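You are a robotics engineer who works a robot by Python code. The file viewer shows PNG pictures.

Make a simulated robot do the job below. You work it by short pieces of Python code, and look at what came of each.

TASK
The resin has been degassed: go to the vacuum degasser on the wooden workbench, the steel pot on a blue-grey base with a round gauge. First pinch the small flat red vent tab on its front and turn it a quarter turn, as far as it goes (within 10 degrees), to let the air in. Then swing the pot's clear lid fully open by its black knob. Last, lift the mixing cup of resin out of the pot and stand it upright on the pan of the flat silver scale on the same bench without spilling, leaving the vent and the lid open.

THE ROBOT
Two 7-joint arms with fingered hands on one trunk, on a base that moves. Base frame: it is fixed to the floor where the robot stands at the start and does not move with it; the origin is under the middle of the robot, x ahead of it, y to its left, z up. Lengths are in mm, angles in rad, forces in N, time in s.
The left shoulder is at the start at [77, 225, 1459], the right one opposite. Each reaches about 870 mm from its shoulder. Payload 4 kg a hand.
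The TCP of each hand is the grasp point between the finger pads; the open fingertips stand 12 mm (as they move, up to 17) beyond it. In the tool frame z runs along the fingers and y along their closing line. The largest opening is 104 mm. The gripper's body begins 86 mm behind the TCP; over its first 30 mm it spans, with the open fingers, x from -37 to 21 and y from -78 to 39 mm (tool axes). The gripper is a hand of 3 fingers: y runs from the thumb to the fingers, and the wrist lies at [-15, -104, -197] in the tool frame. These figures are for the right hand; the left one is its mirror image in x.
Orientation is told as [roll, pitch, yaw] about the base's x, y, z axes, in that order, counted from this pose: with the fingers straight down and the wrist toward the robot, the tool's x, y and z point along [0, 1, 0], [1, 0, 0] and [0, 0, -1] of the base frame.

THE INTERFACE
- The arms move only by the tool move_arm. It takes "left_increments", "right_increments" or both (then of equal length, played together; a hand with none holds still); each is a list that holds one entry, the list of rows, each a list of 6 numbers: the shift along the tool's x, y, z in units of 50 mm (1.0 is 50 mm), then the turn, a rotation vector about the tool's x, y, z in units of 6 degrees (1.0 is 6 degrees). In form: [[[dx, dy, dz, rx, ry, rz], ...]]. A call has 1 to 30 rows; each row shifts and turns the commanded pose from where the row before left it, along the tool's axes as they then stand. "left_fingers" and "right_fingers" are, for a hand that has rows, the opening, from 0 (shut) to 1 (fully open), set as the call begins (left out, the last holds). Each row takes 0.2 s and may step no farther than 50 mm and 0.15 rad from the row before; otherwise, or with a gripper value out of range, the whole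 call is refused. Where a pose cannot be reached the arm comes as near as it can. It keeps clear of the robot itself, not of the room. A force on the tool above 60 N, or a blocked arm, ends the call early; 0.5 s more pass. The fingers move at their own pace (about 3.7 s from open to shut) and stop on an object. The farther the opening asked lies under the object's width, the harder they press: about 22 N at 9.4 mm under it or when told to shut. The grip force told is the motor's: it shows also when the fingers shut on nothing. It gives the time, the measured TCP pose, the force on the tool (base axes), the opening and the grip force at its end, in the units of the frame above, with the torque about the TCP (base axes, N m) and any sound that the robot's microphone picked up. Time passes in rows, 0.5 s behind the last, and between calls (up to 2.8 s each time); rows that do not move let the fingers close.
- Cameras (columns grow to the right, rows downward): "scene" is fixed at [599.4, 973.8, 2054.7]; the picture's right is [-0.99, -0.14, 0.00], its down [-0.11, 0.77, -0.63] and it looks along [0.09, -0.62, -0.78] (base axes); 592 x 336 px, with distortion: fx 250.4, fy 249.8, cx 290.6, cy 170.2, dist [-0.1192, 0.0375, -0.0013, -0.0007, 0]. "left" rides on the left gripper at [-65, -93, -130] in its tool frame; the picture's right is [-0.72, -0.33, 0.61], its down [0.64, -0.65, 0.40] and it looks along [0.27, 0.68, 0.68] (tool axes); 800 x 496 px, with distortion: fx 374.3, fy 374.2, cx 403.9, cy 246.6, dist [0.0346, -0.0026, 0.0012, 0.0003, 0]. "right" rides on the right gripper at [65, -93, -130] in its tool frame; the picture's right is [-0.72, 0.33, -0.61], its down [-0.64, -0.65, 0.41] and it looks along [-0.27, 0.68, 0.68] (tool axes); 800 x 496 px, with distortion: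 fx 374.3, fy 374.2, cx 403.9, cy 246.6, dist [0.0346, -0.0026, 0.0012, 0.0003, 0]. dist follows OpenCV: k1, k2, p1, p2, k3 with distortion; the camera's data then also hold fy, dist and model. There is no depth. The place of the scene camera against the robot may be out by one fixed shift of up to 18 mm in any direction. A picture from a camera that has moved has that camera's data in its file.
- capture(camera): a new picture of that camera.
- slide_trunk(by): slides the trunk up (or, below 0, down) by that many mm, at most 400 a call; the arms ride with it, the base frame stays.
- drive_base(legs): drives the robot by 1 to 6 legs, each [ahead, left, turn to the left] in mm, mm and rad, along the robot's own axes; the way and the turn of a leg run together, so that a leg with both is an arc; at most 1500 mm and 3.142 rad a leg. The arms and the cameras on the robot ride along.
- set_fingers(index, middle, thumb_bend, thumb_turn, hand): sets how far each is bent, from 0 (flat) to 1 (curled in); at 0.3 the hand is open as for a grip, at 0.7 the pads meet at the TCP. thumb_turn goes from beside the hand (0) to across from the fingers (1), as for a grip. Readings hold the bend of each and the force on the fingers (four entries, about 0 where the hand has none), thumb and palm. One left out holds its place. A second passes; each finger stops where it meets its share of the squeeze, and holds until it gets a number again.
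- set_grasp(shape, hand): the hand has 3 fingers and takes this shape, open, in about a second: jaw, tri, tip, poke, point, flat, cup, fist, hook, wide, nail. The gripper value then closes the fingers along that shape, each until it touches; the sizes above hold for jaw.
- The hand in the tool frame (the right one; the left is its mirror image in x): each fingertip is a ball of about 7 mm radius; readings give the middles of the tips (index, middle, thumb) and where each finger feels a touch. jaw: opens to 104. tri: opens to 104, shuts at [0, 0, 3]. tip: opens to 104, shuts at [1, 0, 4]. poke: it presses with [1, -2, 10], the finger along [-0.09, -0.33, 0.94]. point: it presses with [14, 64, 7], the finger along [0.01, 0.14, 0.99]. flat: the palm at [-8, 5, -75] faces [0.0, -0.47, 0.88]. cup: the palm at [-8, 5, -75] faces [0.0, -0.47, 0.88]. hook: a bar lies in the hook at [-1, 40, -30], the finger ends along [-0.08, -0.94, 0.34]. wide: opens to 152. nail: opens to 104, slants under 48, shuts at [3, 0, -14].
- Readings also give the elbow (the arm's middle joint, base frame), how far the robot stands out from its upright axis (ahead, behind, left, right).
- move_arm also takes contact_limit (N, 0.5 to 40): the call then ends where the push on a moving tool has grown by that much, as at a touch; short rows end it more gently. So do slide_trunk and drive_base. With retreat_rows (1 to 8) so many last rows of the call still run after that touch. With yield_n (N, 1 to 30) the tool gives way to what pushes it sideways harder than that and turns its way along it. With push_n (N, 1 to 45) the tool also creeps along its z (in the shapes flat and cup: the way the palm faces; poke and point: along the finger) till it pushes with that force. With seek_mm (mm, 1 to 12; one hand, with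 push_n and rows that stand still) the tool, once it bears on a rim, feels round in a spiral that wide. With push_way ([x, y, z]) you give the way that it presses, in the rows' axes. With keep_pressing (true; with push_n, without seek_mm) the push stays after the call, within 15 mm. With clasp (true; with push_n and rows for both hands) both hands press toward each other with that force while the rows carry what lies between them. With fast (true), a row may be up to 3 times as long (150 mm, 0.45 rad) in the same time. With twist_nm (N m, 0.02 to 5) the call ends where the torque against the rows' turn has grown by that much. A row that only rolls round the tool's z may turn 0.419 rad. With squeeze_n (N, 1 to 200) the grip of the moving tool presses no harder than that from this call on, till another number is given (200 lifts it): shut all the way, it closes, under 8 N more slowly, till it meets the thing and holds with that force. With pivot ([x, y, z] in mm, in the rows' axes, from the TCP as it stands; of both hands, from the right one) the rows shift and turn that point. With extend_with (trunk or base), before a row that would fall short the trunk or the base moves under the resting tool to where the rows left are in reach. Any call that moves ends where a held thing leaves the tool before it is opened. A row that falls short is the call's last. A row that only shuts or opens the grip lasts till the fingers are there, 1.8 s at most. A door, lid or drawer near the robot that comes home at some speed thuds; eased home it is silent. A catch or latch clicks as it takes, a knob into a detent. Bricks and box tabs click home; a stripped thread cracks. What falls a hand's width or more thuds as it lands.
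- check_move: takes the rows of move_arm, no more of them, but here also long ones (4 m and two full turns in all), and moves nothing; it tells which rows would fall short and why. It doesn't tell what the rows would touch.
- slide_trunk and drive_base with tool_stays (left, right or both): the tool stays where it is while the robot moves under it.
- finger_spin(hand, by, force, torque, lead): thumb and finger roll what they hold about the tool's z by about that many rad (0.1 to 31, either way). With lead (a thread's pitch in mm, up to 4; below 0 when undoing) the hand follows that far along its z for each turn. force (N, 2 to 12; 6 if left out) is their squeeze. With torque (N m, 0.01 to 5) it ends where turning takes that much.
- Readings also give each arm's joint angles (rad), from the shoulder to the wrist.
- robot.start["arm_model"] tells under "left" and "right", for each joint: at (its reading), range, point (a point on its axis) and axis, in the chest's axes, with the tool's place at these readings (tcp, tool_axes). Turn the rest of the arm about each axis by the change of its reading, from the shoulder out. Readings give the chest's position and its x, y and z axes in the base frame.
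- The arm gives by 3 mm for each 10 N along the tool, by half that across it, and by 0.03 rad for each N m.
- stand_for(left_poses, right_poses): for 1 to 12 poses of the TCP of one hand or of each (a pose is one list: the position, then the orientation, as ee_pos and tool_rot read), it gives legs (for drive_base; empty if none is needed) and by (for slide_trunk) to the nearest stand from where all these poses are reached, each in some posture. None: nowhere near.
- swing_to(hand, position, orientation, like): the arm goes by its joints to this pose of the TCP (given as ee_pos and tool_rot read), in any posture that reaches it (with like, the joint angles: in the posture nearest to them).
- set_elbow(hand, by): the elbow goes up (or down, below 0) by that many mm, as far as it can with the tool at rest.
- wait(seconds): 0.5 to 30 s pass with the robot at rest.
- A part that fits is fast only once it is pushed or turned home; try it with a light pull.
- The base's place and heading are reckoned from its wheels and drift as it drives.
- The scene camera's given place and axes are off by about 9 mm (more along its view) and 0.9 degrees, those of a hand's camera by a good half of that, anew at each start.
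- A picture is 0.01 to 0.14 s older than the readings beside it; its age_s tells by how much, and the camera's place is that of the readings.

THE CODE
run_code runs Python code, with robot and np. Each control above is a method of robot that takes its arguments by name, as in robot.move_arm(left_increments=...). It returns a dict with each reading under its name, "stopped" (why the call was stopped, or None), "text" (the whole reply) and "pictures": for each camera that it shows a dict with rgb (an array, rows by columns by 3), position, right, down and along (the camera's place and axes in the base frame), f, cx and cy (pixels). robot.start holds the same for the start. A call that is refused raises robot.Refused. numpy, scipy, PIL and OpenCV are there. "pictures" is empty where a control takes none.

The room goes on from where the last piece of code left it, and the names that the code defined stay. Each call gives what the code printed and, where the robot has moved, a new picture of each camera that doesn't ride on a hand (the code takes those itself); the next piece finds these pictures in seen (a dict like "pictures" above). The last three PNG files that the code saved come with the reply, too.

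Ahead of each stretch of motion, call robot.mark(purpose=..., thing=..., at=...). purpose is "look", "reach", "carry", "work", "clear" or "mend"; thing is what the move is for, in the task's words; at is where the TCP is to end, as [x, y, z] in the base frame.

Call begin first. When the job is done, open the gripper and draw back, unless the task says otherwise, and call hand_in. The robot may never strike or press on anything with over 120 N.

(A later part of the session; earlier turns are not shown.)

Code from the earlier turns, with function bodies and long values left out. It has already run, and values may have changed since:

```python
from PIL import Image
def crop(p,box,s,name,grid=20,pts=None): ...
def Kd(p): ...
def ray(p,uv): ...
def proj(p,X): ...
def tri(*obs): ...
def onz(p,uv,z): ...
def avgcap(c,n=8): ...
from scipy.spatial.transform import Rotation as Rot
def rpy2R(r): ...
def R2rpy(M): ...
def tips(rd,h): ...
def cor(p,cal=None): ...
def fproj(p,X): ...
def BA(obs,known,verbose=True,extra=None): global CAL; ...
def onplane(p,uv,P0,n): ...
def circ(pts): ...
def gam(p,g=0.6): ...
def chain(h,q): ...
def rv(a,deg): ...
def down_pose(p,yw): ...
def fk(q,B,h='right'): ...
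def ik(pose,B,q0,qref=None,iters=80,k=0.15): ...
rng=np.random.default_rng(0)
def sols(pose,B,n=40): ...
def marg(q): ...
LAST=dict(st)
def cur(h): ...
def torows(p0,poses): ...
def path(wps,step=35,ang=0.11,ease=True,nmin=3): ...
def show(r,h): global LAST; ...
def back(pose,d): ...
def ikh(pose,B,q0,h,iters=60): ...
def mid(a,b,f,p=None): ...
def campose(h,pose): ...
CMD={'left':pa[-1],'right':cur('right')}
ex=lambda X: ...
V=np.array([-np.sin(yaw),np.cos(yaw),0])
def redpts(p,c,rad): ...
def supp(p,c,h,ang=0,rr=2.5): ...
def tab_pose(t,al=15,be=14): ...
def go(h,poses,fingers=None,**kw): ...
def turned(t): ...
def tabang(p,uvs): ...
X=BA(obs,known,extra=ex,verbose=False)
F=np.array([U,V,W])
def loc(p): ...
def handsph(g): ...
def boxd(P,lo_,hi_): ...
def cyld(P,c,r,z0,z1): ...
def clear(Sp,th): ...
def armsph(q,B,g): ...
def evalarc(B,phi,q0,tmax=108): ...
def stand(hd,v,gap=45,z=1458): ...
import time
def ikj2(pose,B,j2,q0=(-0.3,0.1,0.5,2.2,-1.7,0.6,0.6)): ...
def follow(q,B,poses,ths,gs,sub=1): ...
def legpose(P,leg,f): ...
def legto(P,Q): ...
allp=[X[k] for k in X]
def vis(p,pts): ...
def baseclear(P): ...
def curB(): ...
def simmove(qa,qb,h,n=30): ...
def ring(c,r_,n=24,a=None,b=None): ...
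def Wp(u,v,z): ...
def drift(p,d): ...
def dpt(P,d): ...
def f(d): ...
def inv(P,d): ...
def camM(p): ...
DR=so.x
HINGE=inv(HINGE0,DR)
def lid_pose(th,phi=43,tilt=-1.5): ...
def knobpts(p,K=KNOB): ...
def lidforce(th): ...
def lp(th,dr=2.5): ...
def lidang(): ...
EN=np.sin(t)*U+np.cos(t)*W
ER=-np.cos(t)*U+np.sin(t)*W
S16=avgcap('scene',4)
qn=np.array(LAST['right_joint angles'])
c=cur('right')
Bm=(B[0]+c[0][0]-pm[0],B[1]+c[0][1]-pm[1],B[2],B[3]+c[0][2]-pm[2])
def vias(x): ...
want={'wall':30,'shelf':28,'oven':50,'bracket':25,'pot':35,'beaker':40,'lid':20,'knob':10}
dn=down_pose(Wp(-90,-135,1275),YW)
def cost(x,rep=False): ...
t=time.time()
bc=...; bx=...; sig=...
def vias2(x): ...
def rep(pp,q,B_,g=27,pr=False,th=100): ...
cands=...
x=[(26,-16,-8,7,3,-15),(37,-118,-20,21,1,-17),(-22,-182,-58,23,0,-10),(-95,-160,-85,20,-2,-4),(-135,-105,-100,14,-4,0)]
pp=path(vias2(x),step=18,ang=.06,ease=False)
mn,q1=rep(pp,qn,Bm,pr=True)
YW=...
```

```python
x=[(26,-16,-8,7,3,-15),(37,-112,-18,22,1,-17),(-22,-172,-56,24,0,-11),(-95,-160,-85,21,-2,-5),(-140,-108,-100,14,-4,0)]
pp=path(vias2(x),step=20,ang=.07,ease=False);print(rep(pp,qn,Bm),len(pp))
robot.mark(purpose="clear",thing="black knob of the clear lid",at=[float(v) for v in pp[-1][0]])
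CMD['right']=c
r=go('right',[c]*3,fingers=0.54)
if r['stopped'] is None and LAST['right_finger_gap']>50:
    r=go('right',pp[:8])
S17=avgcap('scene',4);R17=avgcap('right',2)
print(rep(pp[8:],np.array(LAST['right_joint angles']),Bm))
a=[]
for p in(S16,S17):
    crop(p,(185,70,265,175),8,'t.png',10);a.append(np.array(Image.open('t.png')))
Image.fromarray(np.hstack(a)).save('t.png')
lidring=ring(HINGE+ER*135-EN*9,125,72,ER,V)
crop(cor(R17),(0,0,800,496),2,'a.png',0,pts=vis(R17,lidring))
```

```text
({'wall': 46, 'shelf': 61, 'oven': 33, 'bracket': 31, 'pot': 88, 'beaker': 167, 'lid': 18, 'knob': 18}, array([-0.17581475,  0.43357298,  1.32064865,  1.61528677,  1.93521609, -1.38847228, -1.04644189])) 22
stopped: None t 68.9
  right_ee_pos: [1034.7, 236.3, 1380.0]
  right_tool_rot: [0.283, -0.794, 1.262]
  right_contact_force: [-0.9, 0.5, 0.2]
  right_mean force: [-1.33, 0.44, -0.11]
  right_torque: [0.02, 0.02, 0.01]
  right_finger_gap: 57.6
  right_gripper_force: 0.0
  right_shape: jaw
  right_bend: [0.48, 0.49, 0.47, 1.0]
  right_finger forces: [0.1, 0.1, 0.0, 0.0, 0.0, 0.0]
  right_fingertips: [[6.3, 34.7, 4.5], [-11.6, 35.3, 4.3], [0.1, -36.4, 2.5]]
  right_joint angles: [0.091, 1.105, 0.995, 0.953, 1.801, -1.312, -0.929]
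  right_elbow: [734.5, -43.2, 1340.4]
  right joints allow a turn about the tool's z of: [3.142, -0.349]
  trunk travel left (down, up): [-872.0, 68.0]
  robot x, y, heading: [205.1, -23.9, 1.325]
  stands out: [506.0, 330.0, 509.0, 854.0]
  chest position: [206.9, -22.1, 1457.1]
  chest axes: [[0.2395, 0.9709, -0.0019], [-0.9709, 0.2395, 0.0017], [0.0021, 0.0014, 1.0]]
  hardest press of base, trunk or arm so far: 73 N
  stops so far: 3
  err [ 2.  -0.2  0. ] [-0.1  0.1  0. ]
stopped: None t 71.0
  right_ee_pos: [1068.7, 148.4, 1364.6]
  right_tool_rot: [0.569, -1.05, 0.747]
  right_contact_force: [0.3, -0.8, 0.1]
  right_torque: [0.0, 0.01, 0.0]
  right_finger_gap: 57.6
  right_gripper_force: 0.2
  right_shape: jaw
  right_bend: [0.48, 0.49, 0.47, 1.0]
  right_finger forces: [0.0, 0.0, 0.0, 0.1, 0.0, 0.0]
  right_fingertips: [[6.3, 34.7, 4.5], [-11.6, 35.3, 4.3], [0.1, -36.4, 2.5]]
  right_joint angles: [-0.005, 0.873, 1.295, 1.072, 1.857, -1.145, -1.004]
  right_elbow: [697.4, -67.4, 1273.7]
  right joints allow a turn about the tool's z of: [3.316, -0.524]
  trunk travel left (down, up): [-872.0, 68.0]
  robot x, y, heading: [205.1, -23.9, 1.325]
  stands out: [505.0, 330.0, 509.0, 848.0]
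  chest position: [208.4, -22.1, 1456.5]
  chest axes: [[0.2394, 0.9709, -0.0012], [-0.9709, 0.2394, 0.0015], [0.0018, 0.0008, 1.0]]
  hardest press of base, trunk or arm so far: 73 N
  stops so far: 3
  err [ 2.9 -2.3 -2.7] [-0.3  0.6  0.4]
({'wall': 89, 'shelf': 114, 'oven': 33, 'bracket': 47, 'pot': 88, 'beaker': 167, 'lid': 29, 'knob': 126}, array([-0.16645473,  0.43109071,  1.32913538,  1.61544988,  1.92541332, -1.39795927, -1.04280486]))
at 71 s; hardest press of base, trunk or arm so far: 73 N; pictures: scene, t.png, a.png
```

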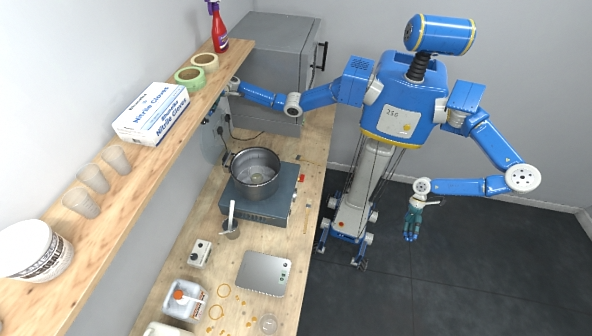

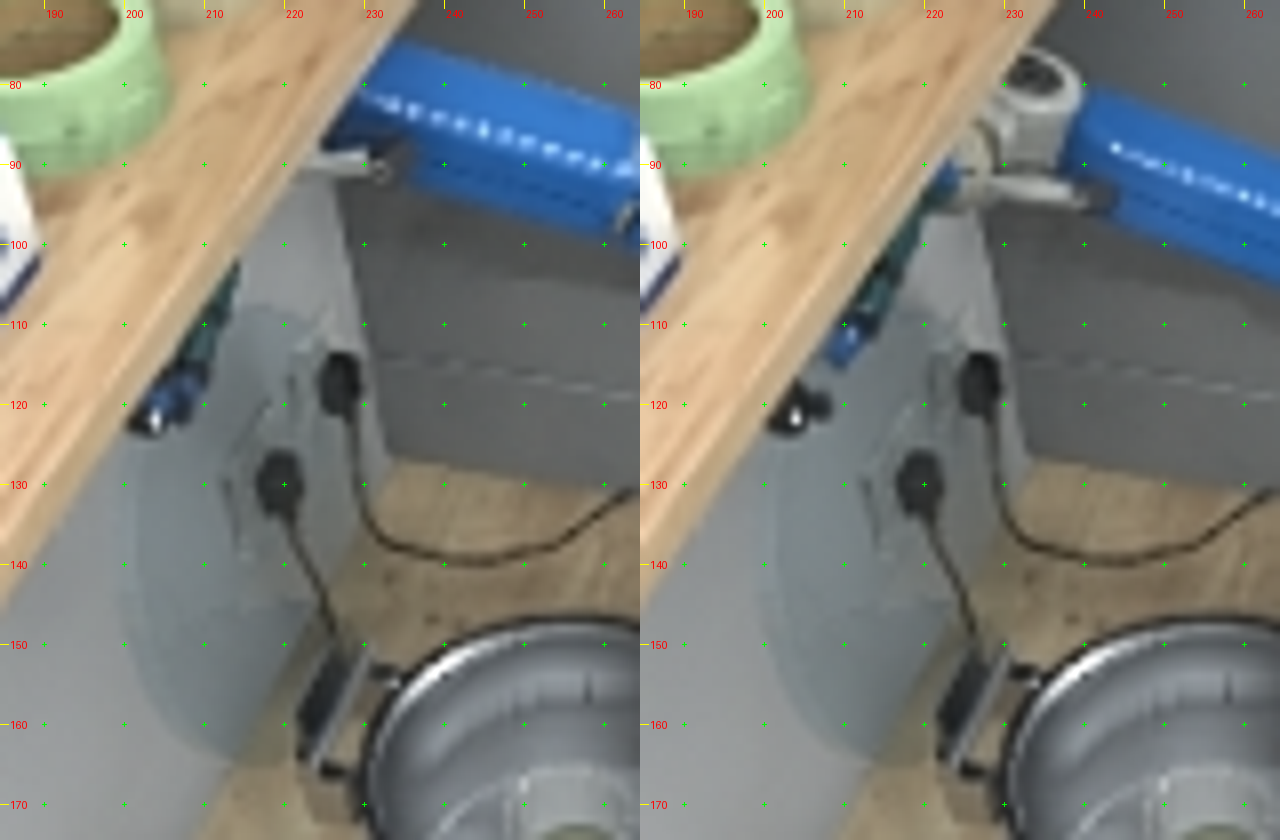

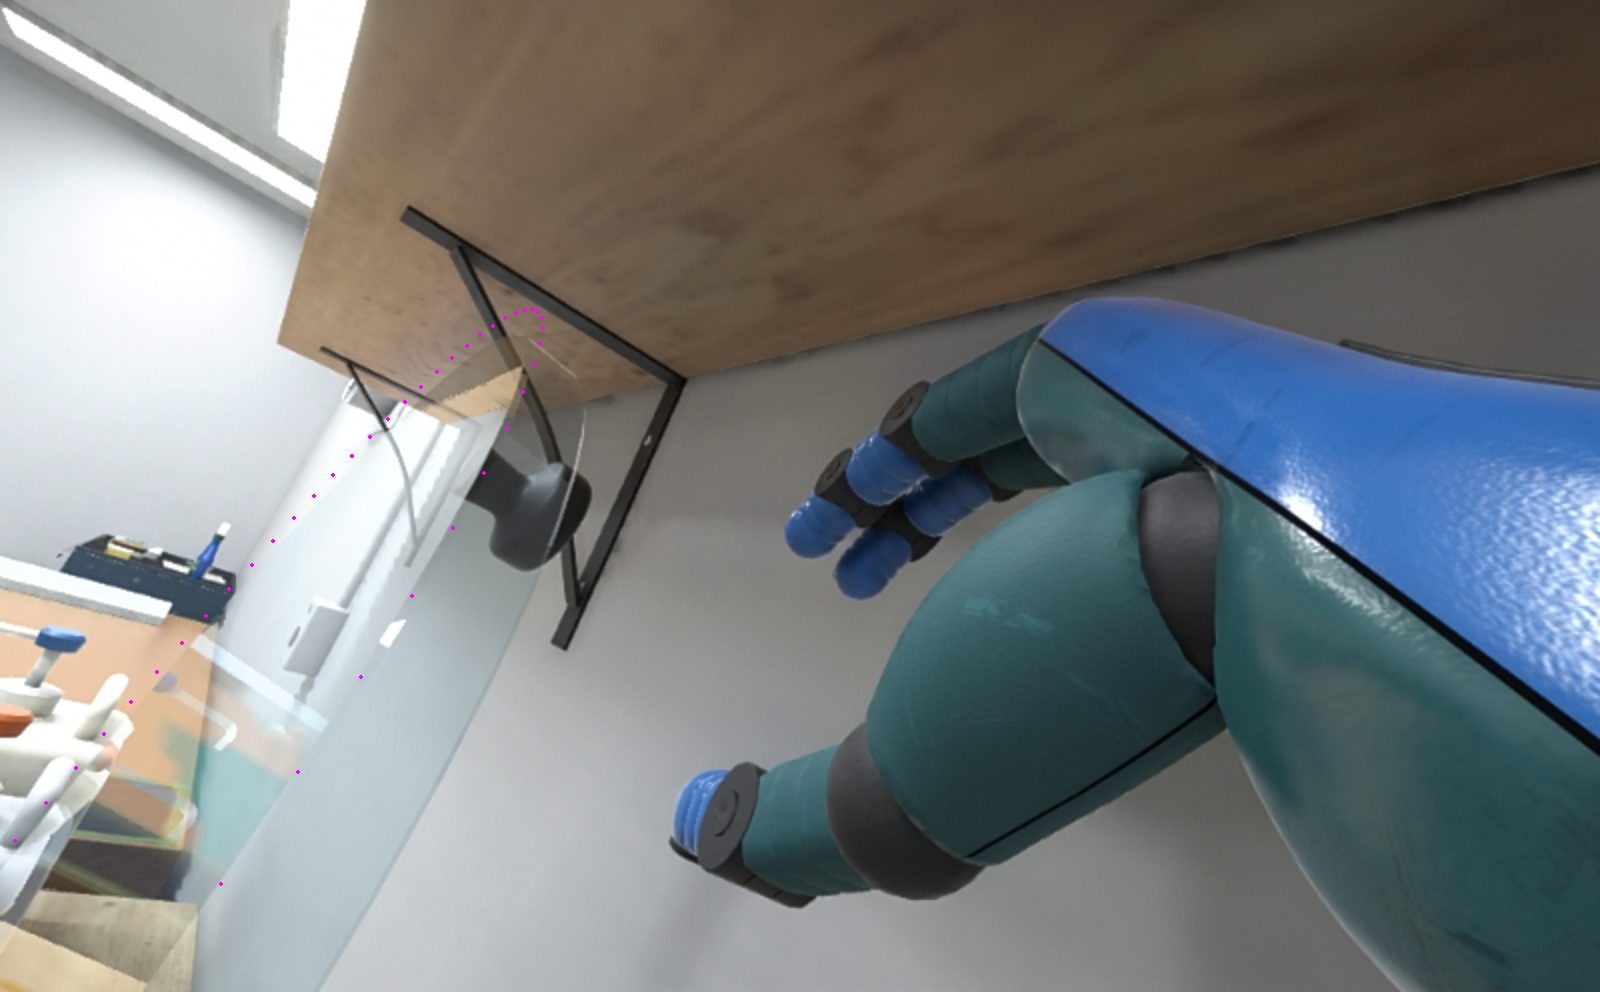

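```python
rest=pp[8:];rest=[mid(pp[7],rest[0],.4)]+rest[:-1]+[mid(rest[-2],rest[-1],.7),rest[-1]]
r=go('right',rest)
if r['stopped'] is None:
    Pn=np.array(LAST['robot x, y, heading']);leg=legto(Pn,Pn+np.r_[V[:2]*115,0]);print(leg,baseclear(Pn+np.r_[V[:2]*115,0]))
    B=curB();qn=np.array(LAST['right_joint angles'])
    cl=[clear(armsph(qn,(B[0]+V[0]*d,B[1]+V[1]*d,B[2],B[3]),29),100) for d in(0,40,80,115)];mn={k:round(min(C[k] for C in cl)) for k in cl[0]};print(mn)
    if min(mn.values())>30:
        robot.mark(purpose="reach",thing="mixing cup of resin",at=[float(v) for v in Wp(-135,0,1084)])
        r=robot.drive_base(legs=[leg]);show(r,'right')
S18=avgcap('scene',4);R18=avgcap('right',3);L18=avgcap('left',3);rd18=dict(LAST)
crop(cor(S18),(170,70,380,310),5,'c.png',20,pts=list(tips(rd18,'right')))
allo=[inv(p,DR) for p in allp]
crop(cor(R18),(0,0,800,496),2,'a.png',50,pts=vis(R18,lidring+allo))
crop(cor(L18),(0,0,800,496),2,'b.png',50,pts=vis(L18,allo))
```

```text
stopped: None t 75.4
  right_ee_pos: [888.4, 139.3, 1278.9]
  right_tool_rot: [0.267, -1.046, 1.279]
  right_contact_force: [0.9, -0.7, -0.9]
  right_torque: [0.0, -0.02, 0.01]
  right_finger_gap: 57.6
  right_gripper_force: 0.1
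  right_shape: jaw
  right_bend: [0.48, 0.49, 0.47, 1.0]
  right_finger forces: [0.0, 0.0, 0.0, 0.0, 0.0, 0.0]
  right_fingertips: [[6.3, 34.7, 4.5], [-11.6, 35.3, 4.3], [0.1, -36.4, 2.5]]
  right_joint angles: [-0.173, 0.44, 1.318, 1.604, 1.934, -1.389, -1.044]
  right_elbow: [582.1, -95.6, 1182.7]
  right joints allow a turn about the tool's z of: [3.665, -2.094]
  trunk travel left (down, up): [-872.0, 68.0]
  robot x, y, heading: [205.1, -23.9, 1.325]
  stands out: [506.0, 330.0, 510.0, 734.0]
  chest position: [206.0, -22.3, 1457.0]
  chest axes: [[0.2395, 0.9709, -0.0014], [-0.9709, 0.2395, 0.0009], [0.0013, 0.0012, 1.0]]
  hardest press of base, trunk or arm so far: 73 N
  stops so far: 3
  err [ 4.1 -1.  -1.1] [-0.2  0.4  0.3]
[113.45597423105242, 18.781424634003972, 0.0] (149, 45)
{'wall': 193, 'shelf': 159, 'oven': 55, 'bracket': 175, 'pot': 87, 'base': 134, 'beaker': 167, 'sticks': 229, 'bench': 223, 'lid': 42, 'knob': 86}
stopped: None t 77.3
  right_ee_pos: [897.5, 259.4, 1279.4]
  right_tool_rot: [0.267, -1.046, 1.28]
  right_contact_force: [0.1, 0.0, 0.1]
  right_torque: [0.01, -0.02, 0.03]
  right_finger_gap: 57.6
  right_gripper_force: 0.1
  right_shape: jaw
  right_bend: [0.48, 0.49, 0.47, 1.0]
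  right_finger forces: [0.0, 0.0, 0.0, 0.0, 0.1, 0.1]
  right_fingertips: [[6.3, 34.7, 4.5], [-11.6, 35.3, 4.3], [0.1, -36.4, 2.5]]
  right_joint angles: [-0.171, 0.438, 1.316, 1.607, 1.932, -1.388, -1.042]
  right_elbow: [594.7, 21.0, 1186.3]
  trunk travel left (down, up): [-871.0, 69.0]
  robot x, y, heading: [218.7, 97.5, 1.329]
  stands out: [506.0, 338.0, 511.0, 733.0]
  chest position: [214.4, 96.7, 1455.4]
  chest axes: [[0.2388, 0.9711, -0.0016], [-0.9711, 0.2388, 0.0004], [0.0008, 0.0014, 1.0]]
  hardest press of base, trunk or arm so far: 73 N
  stops so far: 3
at 77 s; hardest press of base, trunk or arm so far: 73 N; pictures: scene, c.png, a.png, b.png
```

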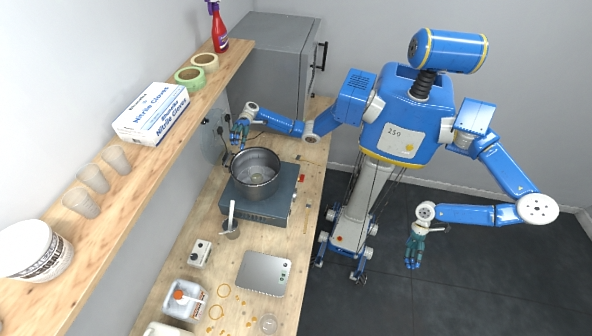

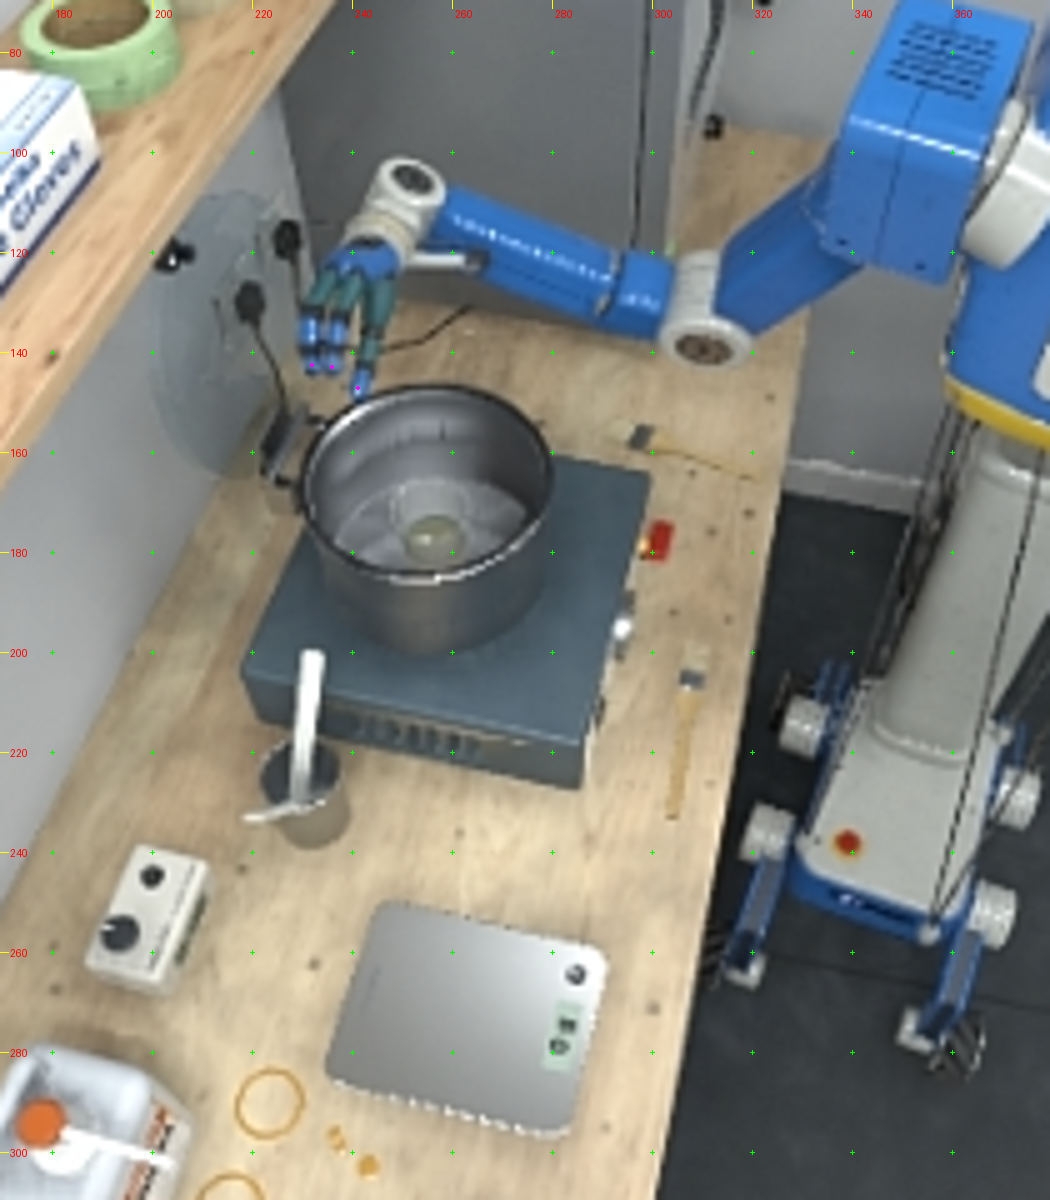

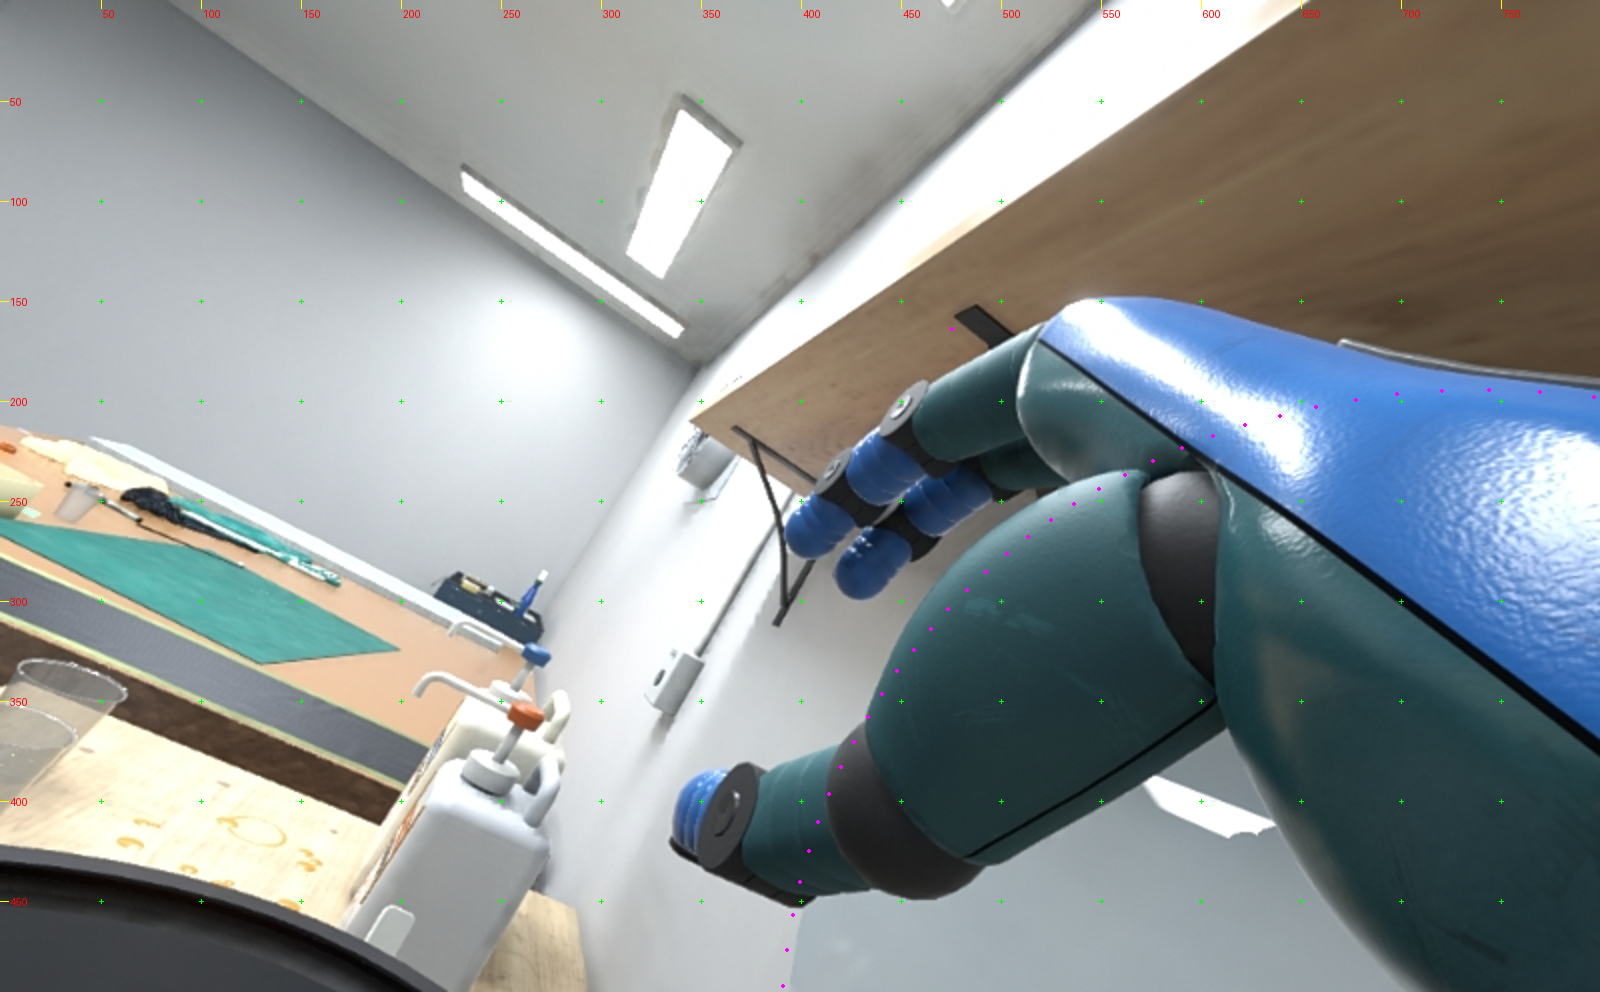

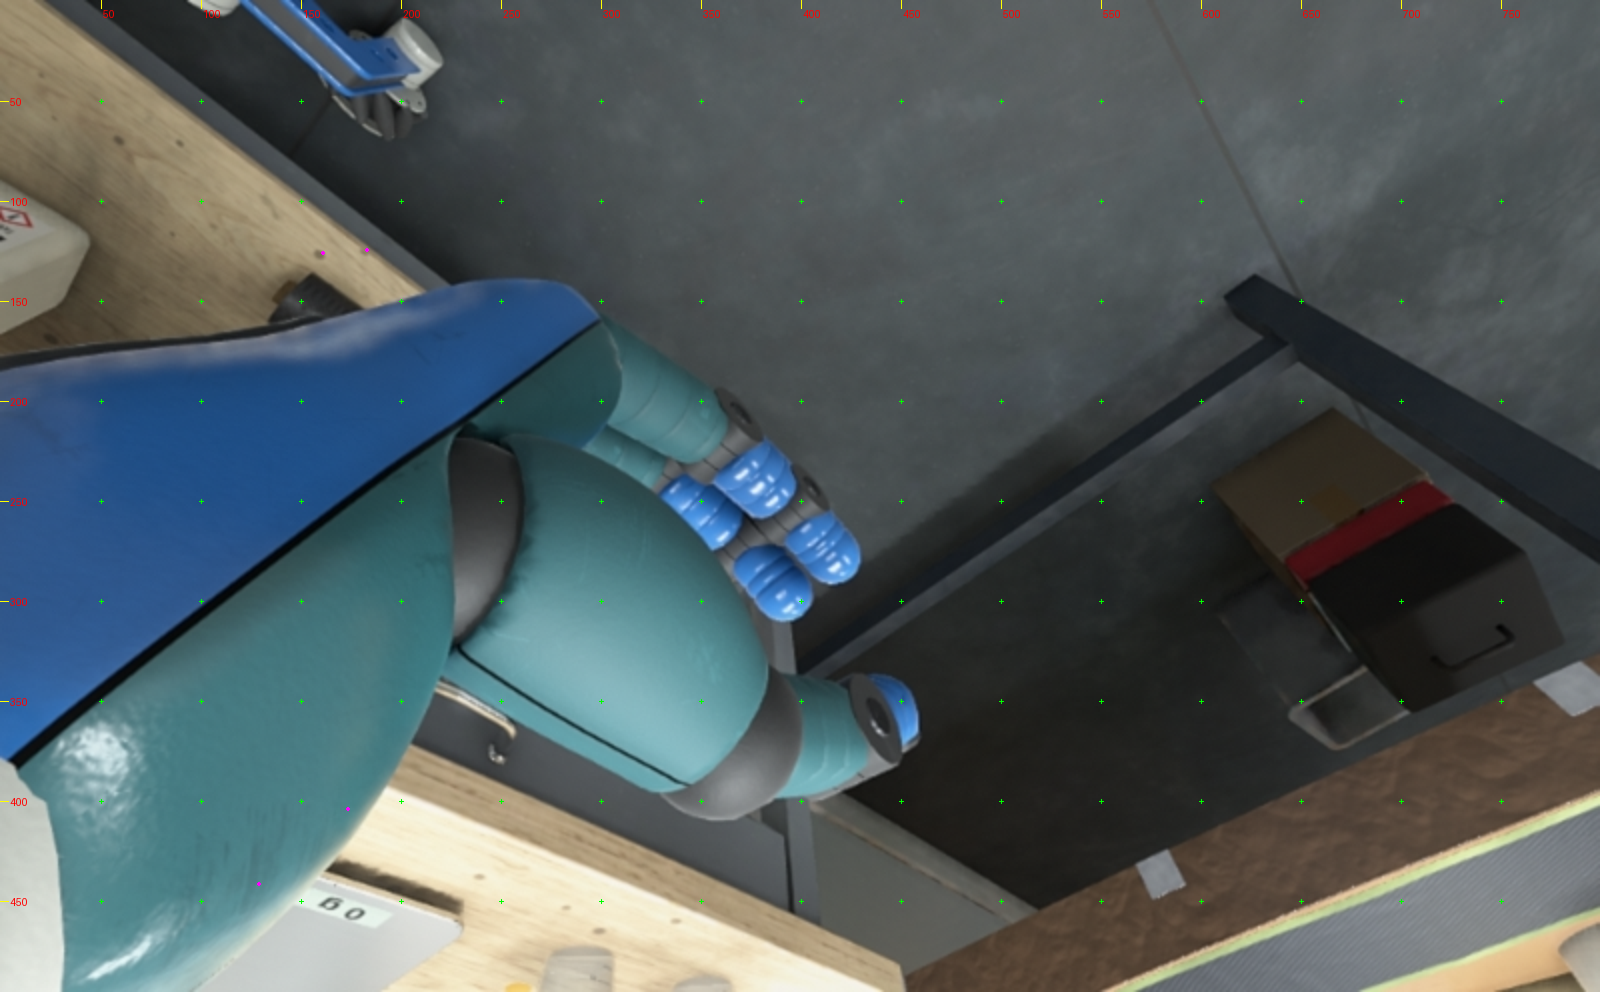

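```python
def Bfit():
    B=curB();q=np.array(LAST['right_joint angles']);d=cur('right')[0]-fk(q,B)[0];return (B[0]+d[0],B[1]+d[1],B[2],B[3]+d[2]),q
Bm,qn=Bfit();s=cur('right');CMD['right']=s;YW=52
ab=down_pose(Wp(-135,0,1145),YW);cp=down_pose(Wp(-135,0,1084),YW);up=down_pose(Wp(-135,0,1255),YW);sc=down_pose(Wp(-262,400,985),YW+12)
p1=path([s,mid(s,ab,.75,Wp(-130,2,1215)),ab],step=28,ang=.115)
E,m,C,qs=follow(qn,Bm,p1,100,52,sub=3);print(len(p1),round(E,3),round(m,2),C,np.array(qs)[:,1].min(),qs[-1].round(2))
p2=path([ab,cp],15)+path([cp,up],15)+path([up,mid(up,sc,.5,Wp(-215,220,1240)),mid(up,sc,.9,Wp(-260,390,1080)),sc],15)
E2,m2,C2,qs2=follow(qs[-1],Bm,p2,100,45);print(round(E2,3),round(m2,2),C2,np.array(qs2)[:,1].min())
ck=robot.check_move(right_increments=[torows(s,p1+[cp,up,mid(up,sc,.5,Wp(-215,220,1240)),sc])])['text'];print(ck)
assert min(C.values())>28 and ck.startswith('every')
robot.mark(purpose="reach",thing="mixing cup of resin",at=[float(v) for v in cp[0]])
r=go('right',p1,fingers=1.0)
S19=avgcap('scene',4);R19=avgcap('right',4);rd19=dict(LAST)
crop(cor(R19),(0,0,800,496),2,'a.png',50,pts=vis(R19,ring(Wp(-135,0,1102),38)+ring(Wp(-135,0,1154),117,48)+allo))
crop(cor(R19),(190,230,480,496),5,'b.png',20)
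crop(cor(S19),(200,90,340,220),7,'c.png',20,pts=list(tips(rd19,'right')))
```

```text
13 0.001 0.34 {'wall': 200, 'shelf': 138, 'oven': 116, 'bracket': 181, 'pot': 35, 'base': 119, 'beaker': 175, 'sticks': 108, 'bench': 220, 'lid': 44, 'knob': 88} 0.4128281127256114 [-0.46  0.51  0.83  2.14  0.8  -1.41 -0.01]
0.001 0.29 {'wall': 265, 'shelf': 106, 'oven': 105, 'bracket': 218, 'pot': 34, 'base': 58, 'beaker': 213, 'sticks': 91, 'bench': 73, 'lid': 74, 'knob': 134} 0.42544112116360894
every row is in reach
right fingertips at the last pose, as now bent (base frame): [[752.0, 695.0, 981.0], [767.0, 687.0, 981.0], [726.0, 628.0, 982.0]]
stopped: None t 80.2
  right_ee_pos: [836.1, 251.6, 1145.3]
  right_tool_rot: [-0.001, 0.002, 0.906]
  right_contact_force: [0.5, -0.1, -0.2]
  right_torque: [0.03, 0.0, 0.0]
  right_finger_gap: 103.3
  right_gripper_force: 0.0
  right_shape: jaw
  right_bend: [0.3, 0.3, 0.3, 0.97]
  right_finger forces: [0.0, 0.1, 0.0, 0.0, 0.0, 0.0]
  right_fingertips: [[6.4, 58.1, 2.3], [-11.7, 59.1, 4.2], [0.1, -60.2, 1.9]]
  right_joint angles: [-0.468, 0.517, 0.827, 2.145, 0.803, -1.407, -0.002]
  right_elbow: [582.2, -57.5, 1211.5]
  right joints allow a turn about the tool's z of: [4.363, -3.491]
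  trunk travel left (down, up): [-871.0, 69.0]
  robot x, y, heading: [218.8, 97.3, 1.329]
  stands out: [506.0, 338.0, 510.0, 615.0]
  chest position: [214.8, 96.5, 1455.6]
  chest axes: [[0.2389, 0.971, -0.0016], [-0.971, 0.2389, 0.0007], [0.0011, 0.0014, 1.0]]
  hardest press of base, trunk or arm so far: 73 N
  stops so far: 3
  err [ 0.1 -0.7  0.3] [-0.1  0.  -0.1]
at 80 s; hardest press of base, trunk or arm so far: 73 N; pictures: scene, a.png, b.png, c.png
```

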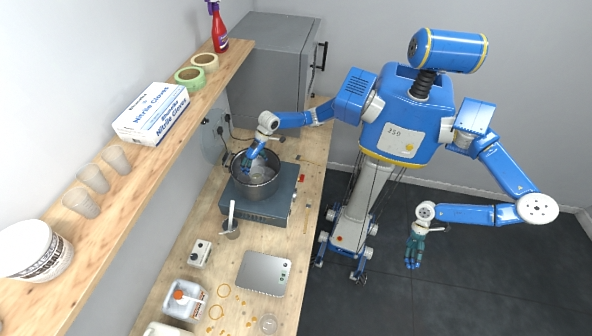

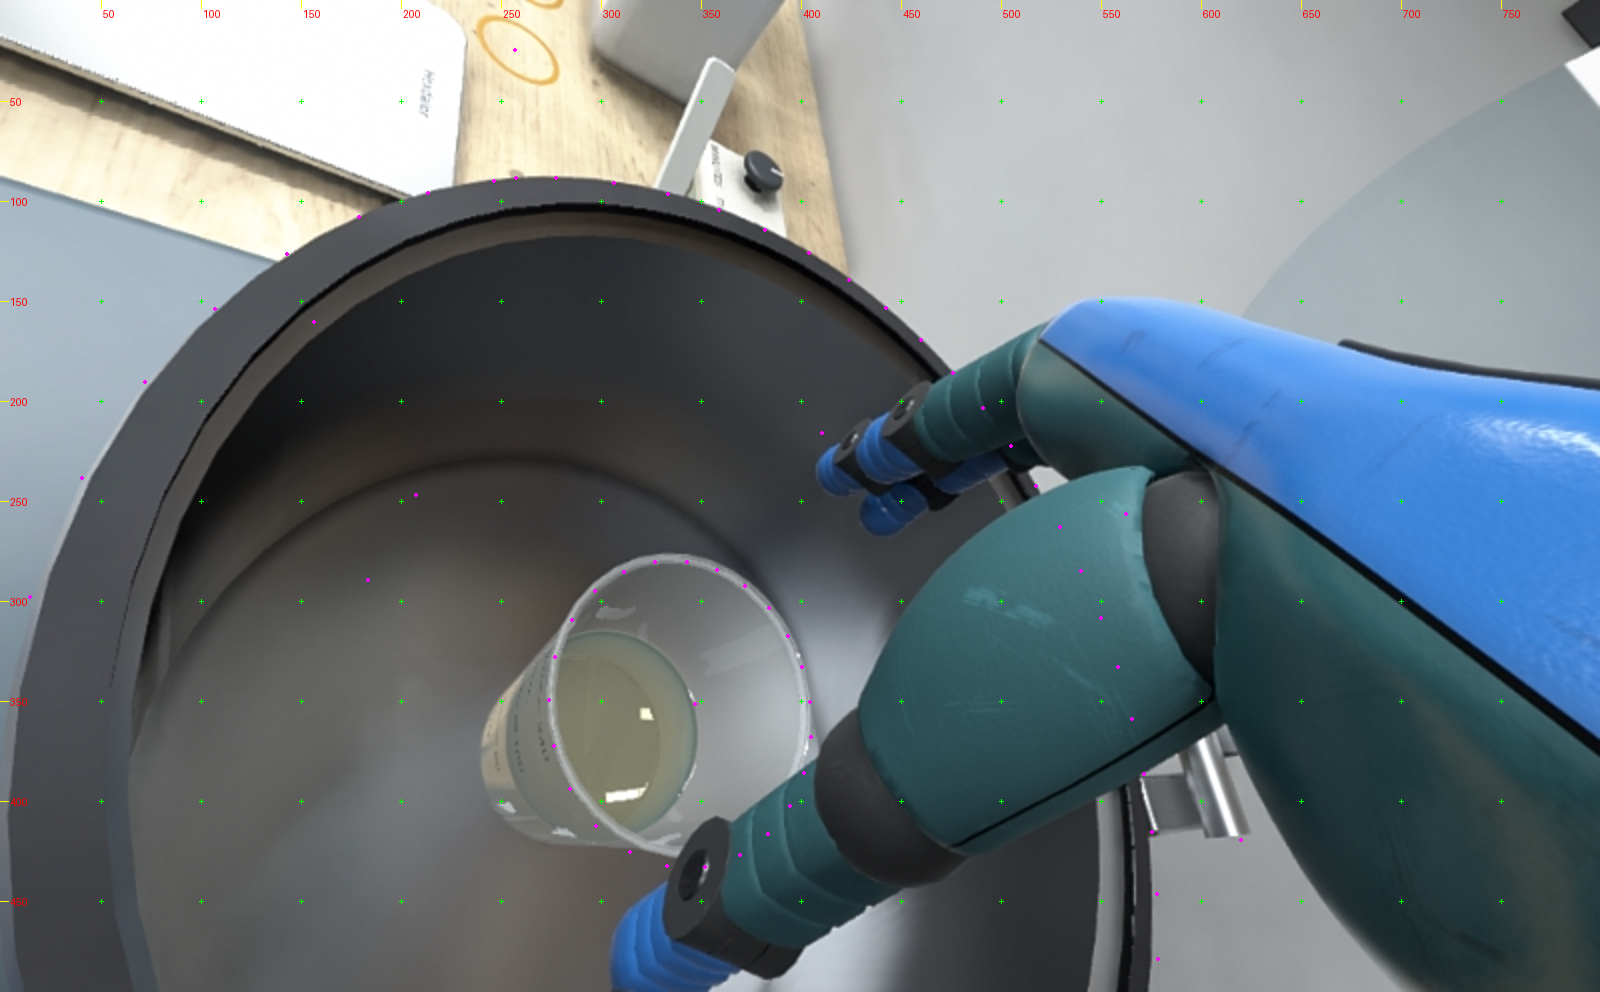

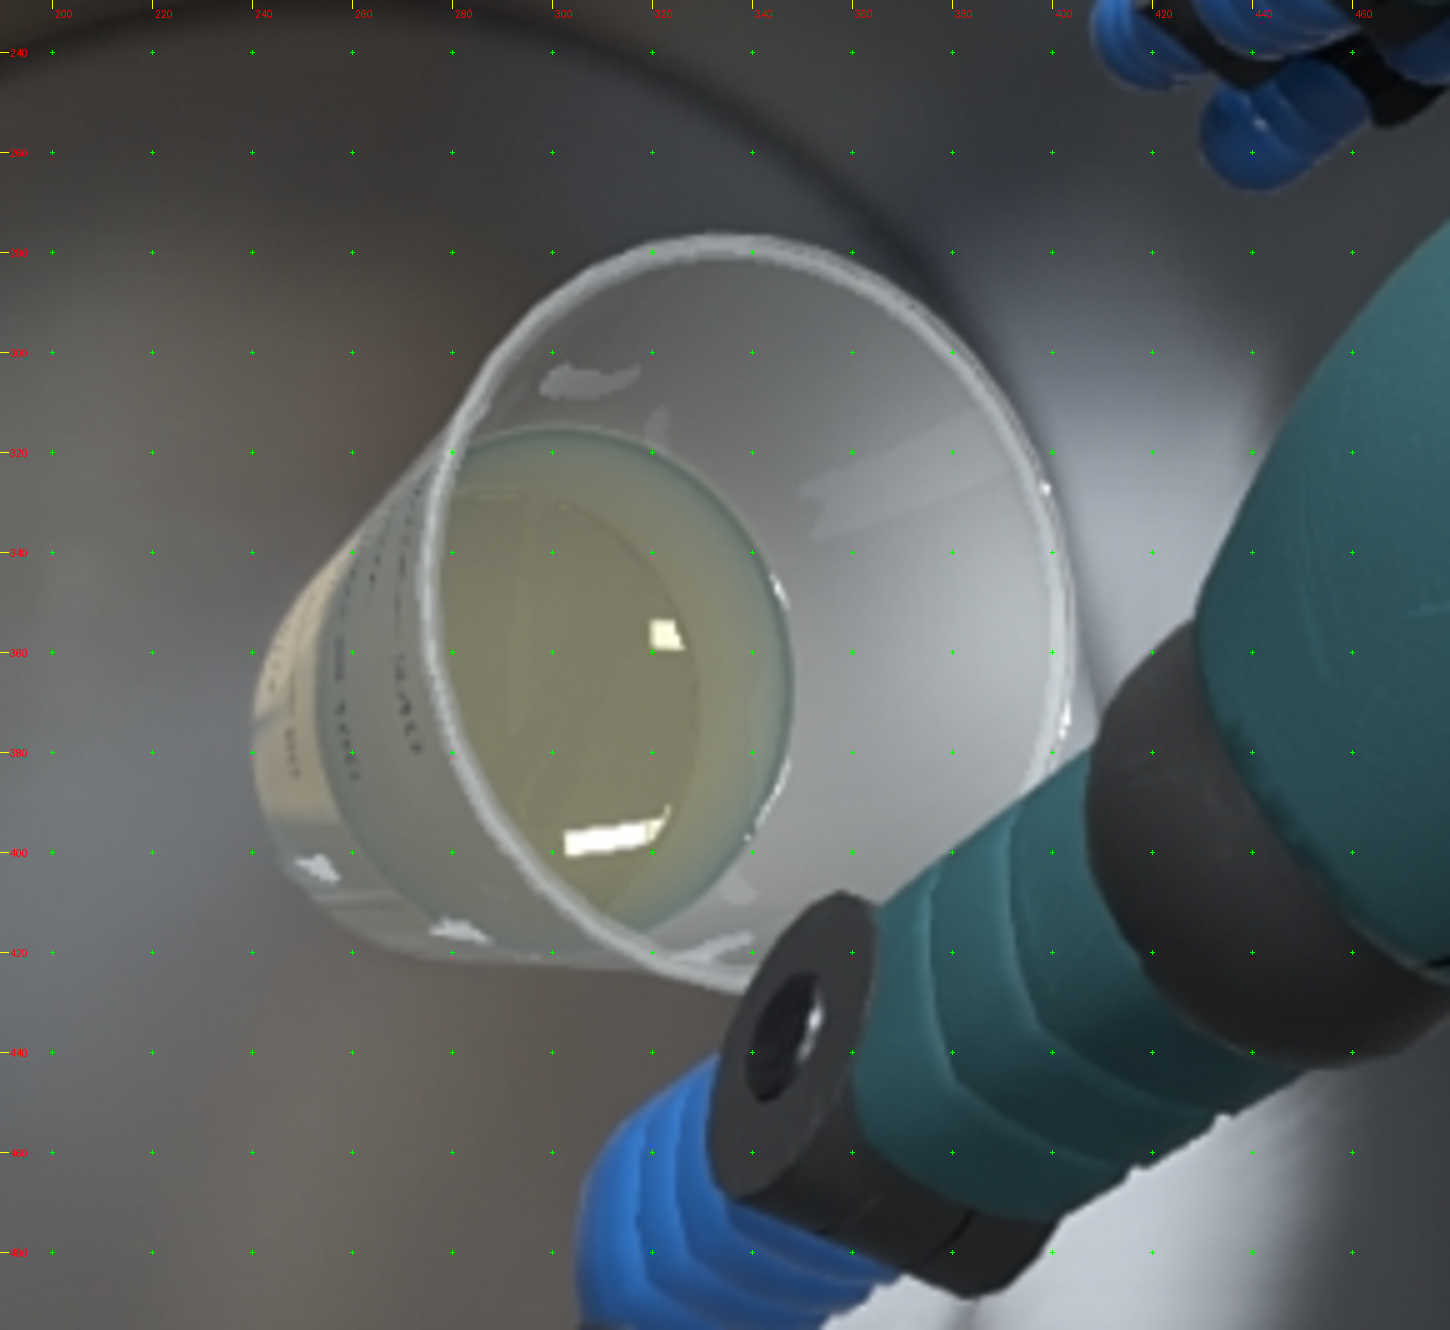

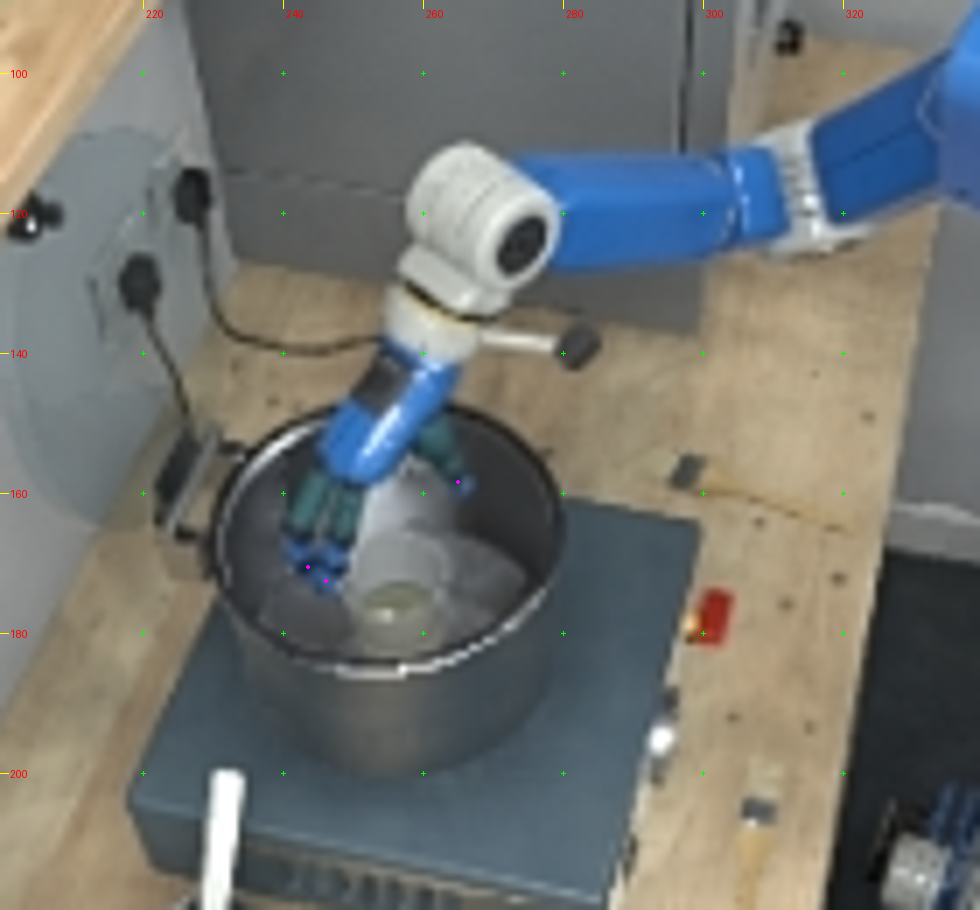

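```python
p=cor(R19)
rim=[(275,350),(279.5,322),(290,300),(310,284),(335,278.5),(360,285),(380,300),(396,326),(402,355),(400,380),(335,425),(315,418),(298,405),(282,380)]
bot=[(240,376),(243,360),(244,396),(255,411),(270,420),(305,331),(318,342),(326,356),(329,372),(326,388),(312,410)]
liq=[(300,314.5),(320,319),(338,336),(348,365),(344,387),(330,406),(253,365),(256,390),(270,410)]
for z in(1098,1102,1106): print(z,circ([onz(p,u,z) for u in rim]))
for z in(1010,1016,1022,1028): print('bot',z,circ([onz(p,u,z) for u in bot]))
for z in(1040,1050): print('liq',z,circ([onz(p,u,z) for u in liq]))
gk=[(5,420),(22,300),(75,190),(142,129),(215,95),(277,88),(360,106),(441,155),(573,415)]
for z in(1152,1156): print('gasket',z,circ([onz(p,u,z) for u in gk]))
print(Wp(-135,0,0),'ring',onz(p,(258,24.5),900.5),inv(X['knotring'],DR))
print('tips',fproj(p,tips(rd19,'right')).round(1))
M=rpy2R(rd19['right_tool_rot']);print((M.T@(R19['position']-rd19['right_ee_pos'])).round(1))
```

```text
1098 (array([838.1, 255.1]), np.float64(37.7), np.float64(0.6))
1102 (array([835.6, 254.3]), np.float64(36.8), np.float64(0.6))
1106 (array([833.1, 253.6]), np.float64(35.9), np.float64(0.6))
bot 1010 (array([844.4, 257.2]), np.float64(31.5), np.float64(0.3))
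bot 1016 (array([841.7, 256.4]), np.float64(30.7), np.float64(0.4))
bot 1022 (array([839.1, 255.6]), np.float64(30.0), np.float64(0.3))
bot 1028 (array([836.4, 254.9]), np.float64(29.3), np.float64(0.3))
liq 1040 (array([841.9, 256.7]), np.float64(32.1), np.float64(0.7))
liq 1050 (array([837.1, 255.3]), np.float64(30.7), np.float64(0.6))
gasket 1152 (array([837. , 253.9]), np.float64(117.2), np.float64(1.1))
gasket 1156 (array([833.4, 252.9]), np.float64(113.3), np.float64(1.0))
[836.04384863 252.30999465   0.        ] ring [887.9 761.4 900.5] [886.76745056 761.0210551  900.26574151]
tips [[422.8 237.6]
 [443.8 258.7]
 [334.4 480.9]]
[  65.9  -92.8 -128.1]
at 80 s; hardest press of base, trunk or arm so far: 73 N; pictures: none, as the robot has not moved
```

```python
cp=down_pose([836.7,254.5,1086.5],YW)
robot.mark(purpose="reach",thing="mixing cup of resin",at=[float(v) for v in cp[0]])
r=go('right',path([CMD['right'],cp],step=18),fingers=0.93)
if r['stopped'] is None and max(LAST['right_finger forces'])<1:
    R20=avgcap('right',2)
    r=go('right',[cp]*6,fingers=0.0,squeeze_n=9)
R21=avgcap('right',3);rd21=dict(LAST)
cupm=ring(np.array([836.3,254.5,1101]),37)+ring(np.array([836.3,254.5,1027.5]),29.3)
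crop(cor(R20),(220,150,560,496),3,'a.png',20,pts=cupm)
crop(cor(R21),(220,150,560,496),3,'b.png',20,pts=cupm)
```

```text
stopped: None t 81.9
  right_ee_pos: [836.6, 253.1, 1084.9]
  right_tool_rot: [-0.001, 0.0, 0.909]
  right_contact_force: [-0.8, -0.3, 0.0]
  right_torque: [0.02, -0.02, 0.01]
  right_finger_gap: 94.5
  right_gripper_force: 0.0
  right_shape: jaw
  right_bend: [0.32, 0.33, 0.34, 0.98]
  right_finger forces: [0.0, 0.0, 0.0, 0.0, 0.0, 0.0]
  right_fingertips: [[5.3, 55.9, 3.0], [-10.6, 56.6, 4.6], [0.4, -56.2, 2.9]]
  right_joint angles: [-0.473, 0.436, 0.738, 2.051, 0.73, -1.258, -0.077]
  right_elbow: [560.6, -55.8, 1203.1]
  right joints allow a turn about the tool's z of: [4.363, -3.316]
  trunk travel left (down, up): [-871.0, 69.0]
  robot x, y, heading: [218.8, 97.3, 1.329]
  stands out: [506.0, 338.0, 510.0, 615.0]
  chest position: [214.7, 96.3, 1455.6]
  chest axes: [[0.2388, 0.9711, -0.0014], [-0.9711, 0.2388, 0.0007], [0.001, 0.0012, 1.0]]
  hardest press of base, trunk or arm so far: 73 N
  stops so far: 3
  err [-0.1 -1.4 -1.6] [-0.  -0.   0.1]
stopped: None t 84.9
  right_ee_pos: [836.6, 253.2, 1085.1]
  right_tool_rot: [-0.001, -0.002, 0.909]
  right_contact_force: [0.8, -0.1, -0.1]
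  right_mean force: [-0.02, 0.13, -0.14]
  right_torque: [0.0, -0.03, 0.0]
  right_finger_gap: 64.3
  right_gripper_force: 9.1
  right_shape: jaw
  right_bend: [0.46, 0.46, 0.44, 0.99]
  right_finger forces: [3.5, 3.0, 0.1, 0.0, 6.7, 0.0]
  right_fingertips: [[5.8, 37.7, 4.6], [-10.7, 38.1, 3.7], [0.9, -39.3, 2.8]]
  right_touch: [[4.8, 33.0, 3.9], [-10.8, 32.9, 3.7], [0.4, -33.9, 3.9]]
  right_joint angles: [-0.473, 0.436, 0.74, 2.051, 0.73, -1.258, -0.077]
  right_elbow: [560.6, -55.8, 1203.1]
  right joints allow a turn about the tool's z of: [4.363, -3.316]
  trunk travel left (down, up): [-871.0, 69.0]
  robot x, y, heading: [218.8, 97.3, 1.329]
  stands out: [506.0, 338.0, 510.0, 613.0]
  chest position: [214.8, 96.3, 1455.6]
  chest axes: [[0.2388, 0.9711, -0.0014], [-0.9711, 0.2388, 0.0007], [0.001, 0.0012, 1.0]]
  hardest press of base, trunk or arm so far: 73 N
  stops so far: 3
  err [-0.1 -1.3 -1.4] [ 0.1 -0.1  0.1]
at 85 s; hardest press of base, trunk or arm so far: 73 N; pictures: scene, a.png, b.png
```

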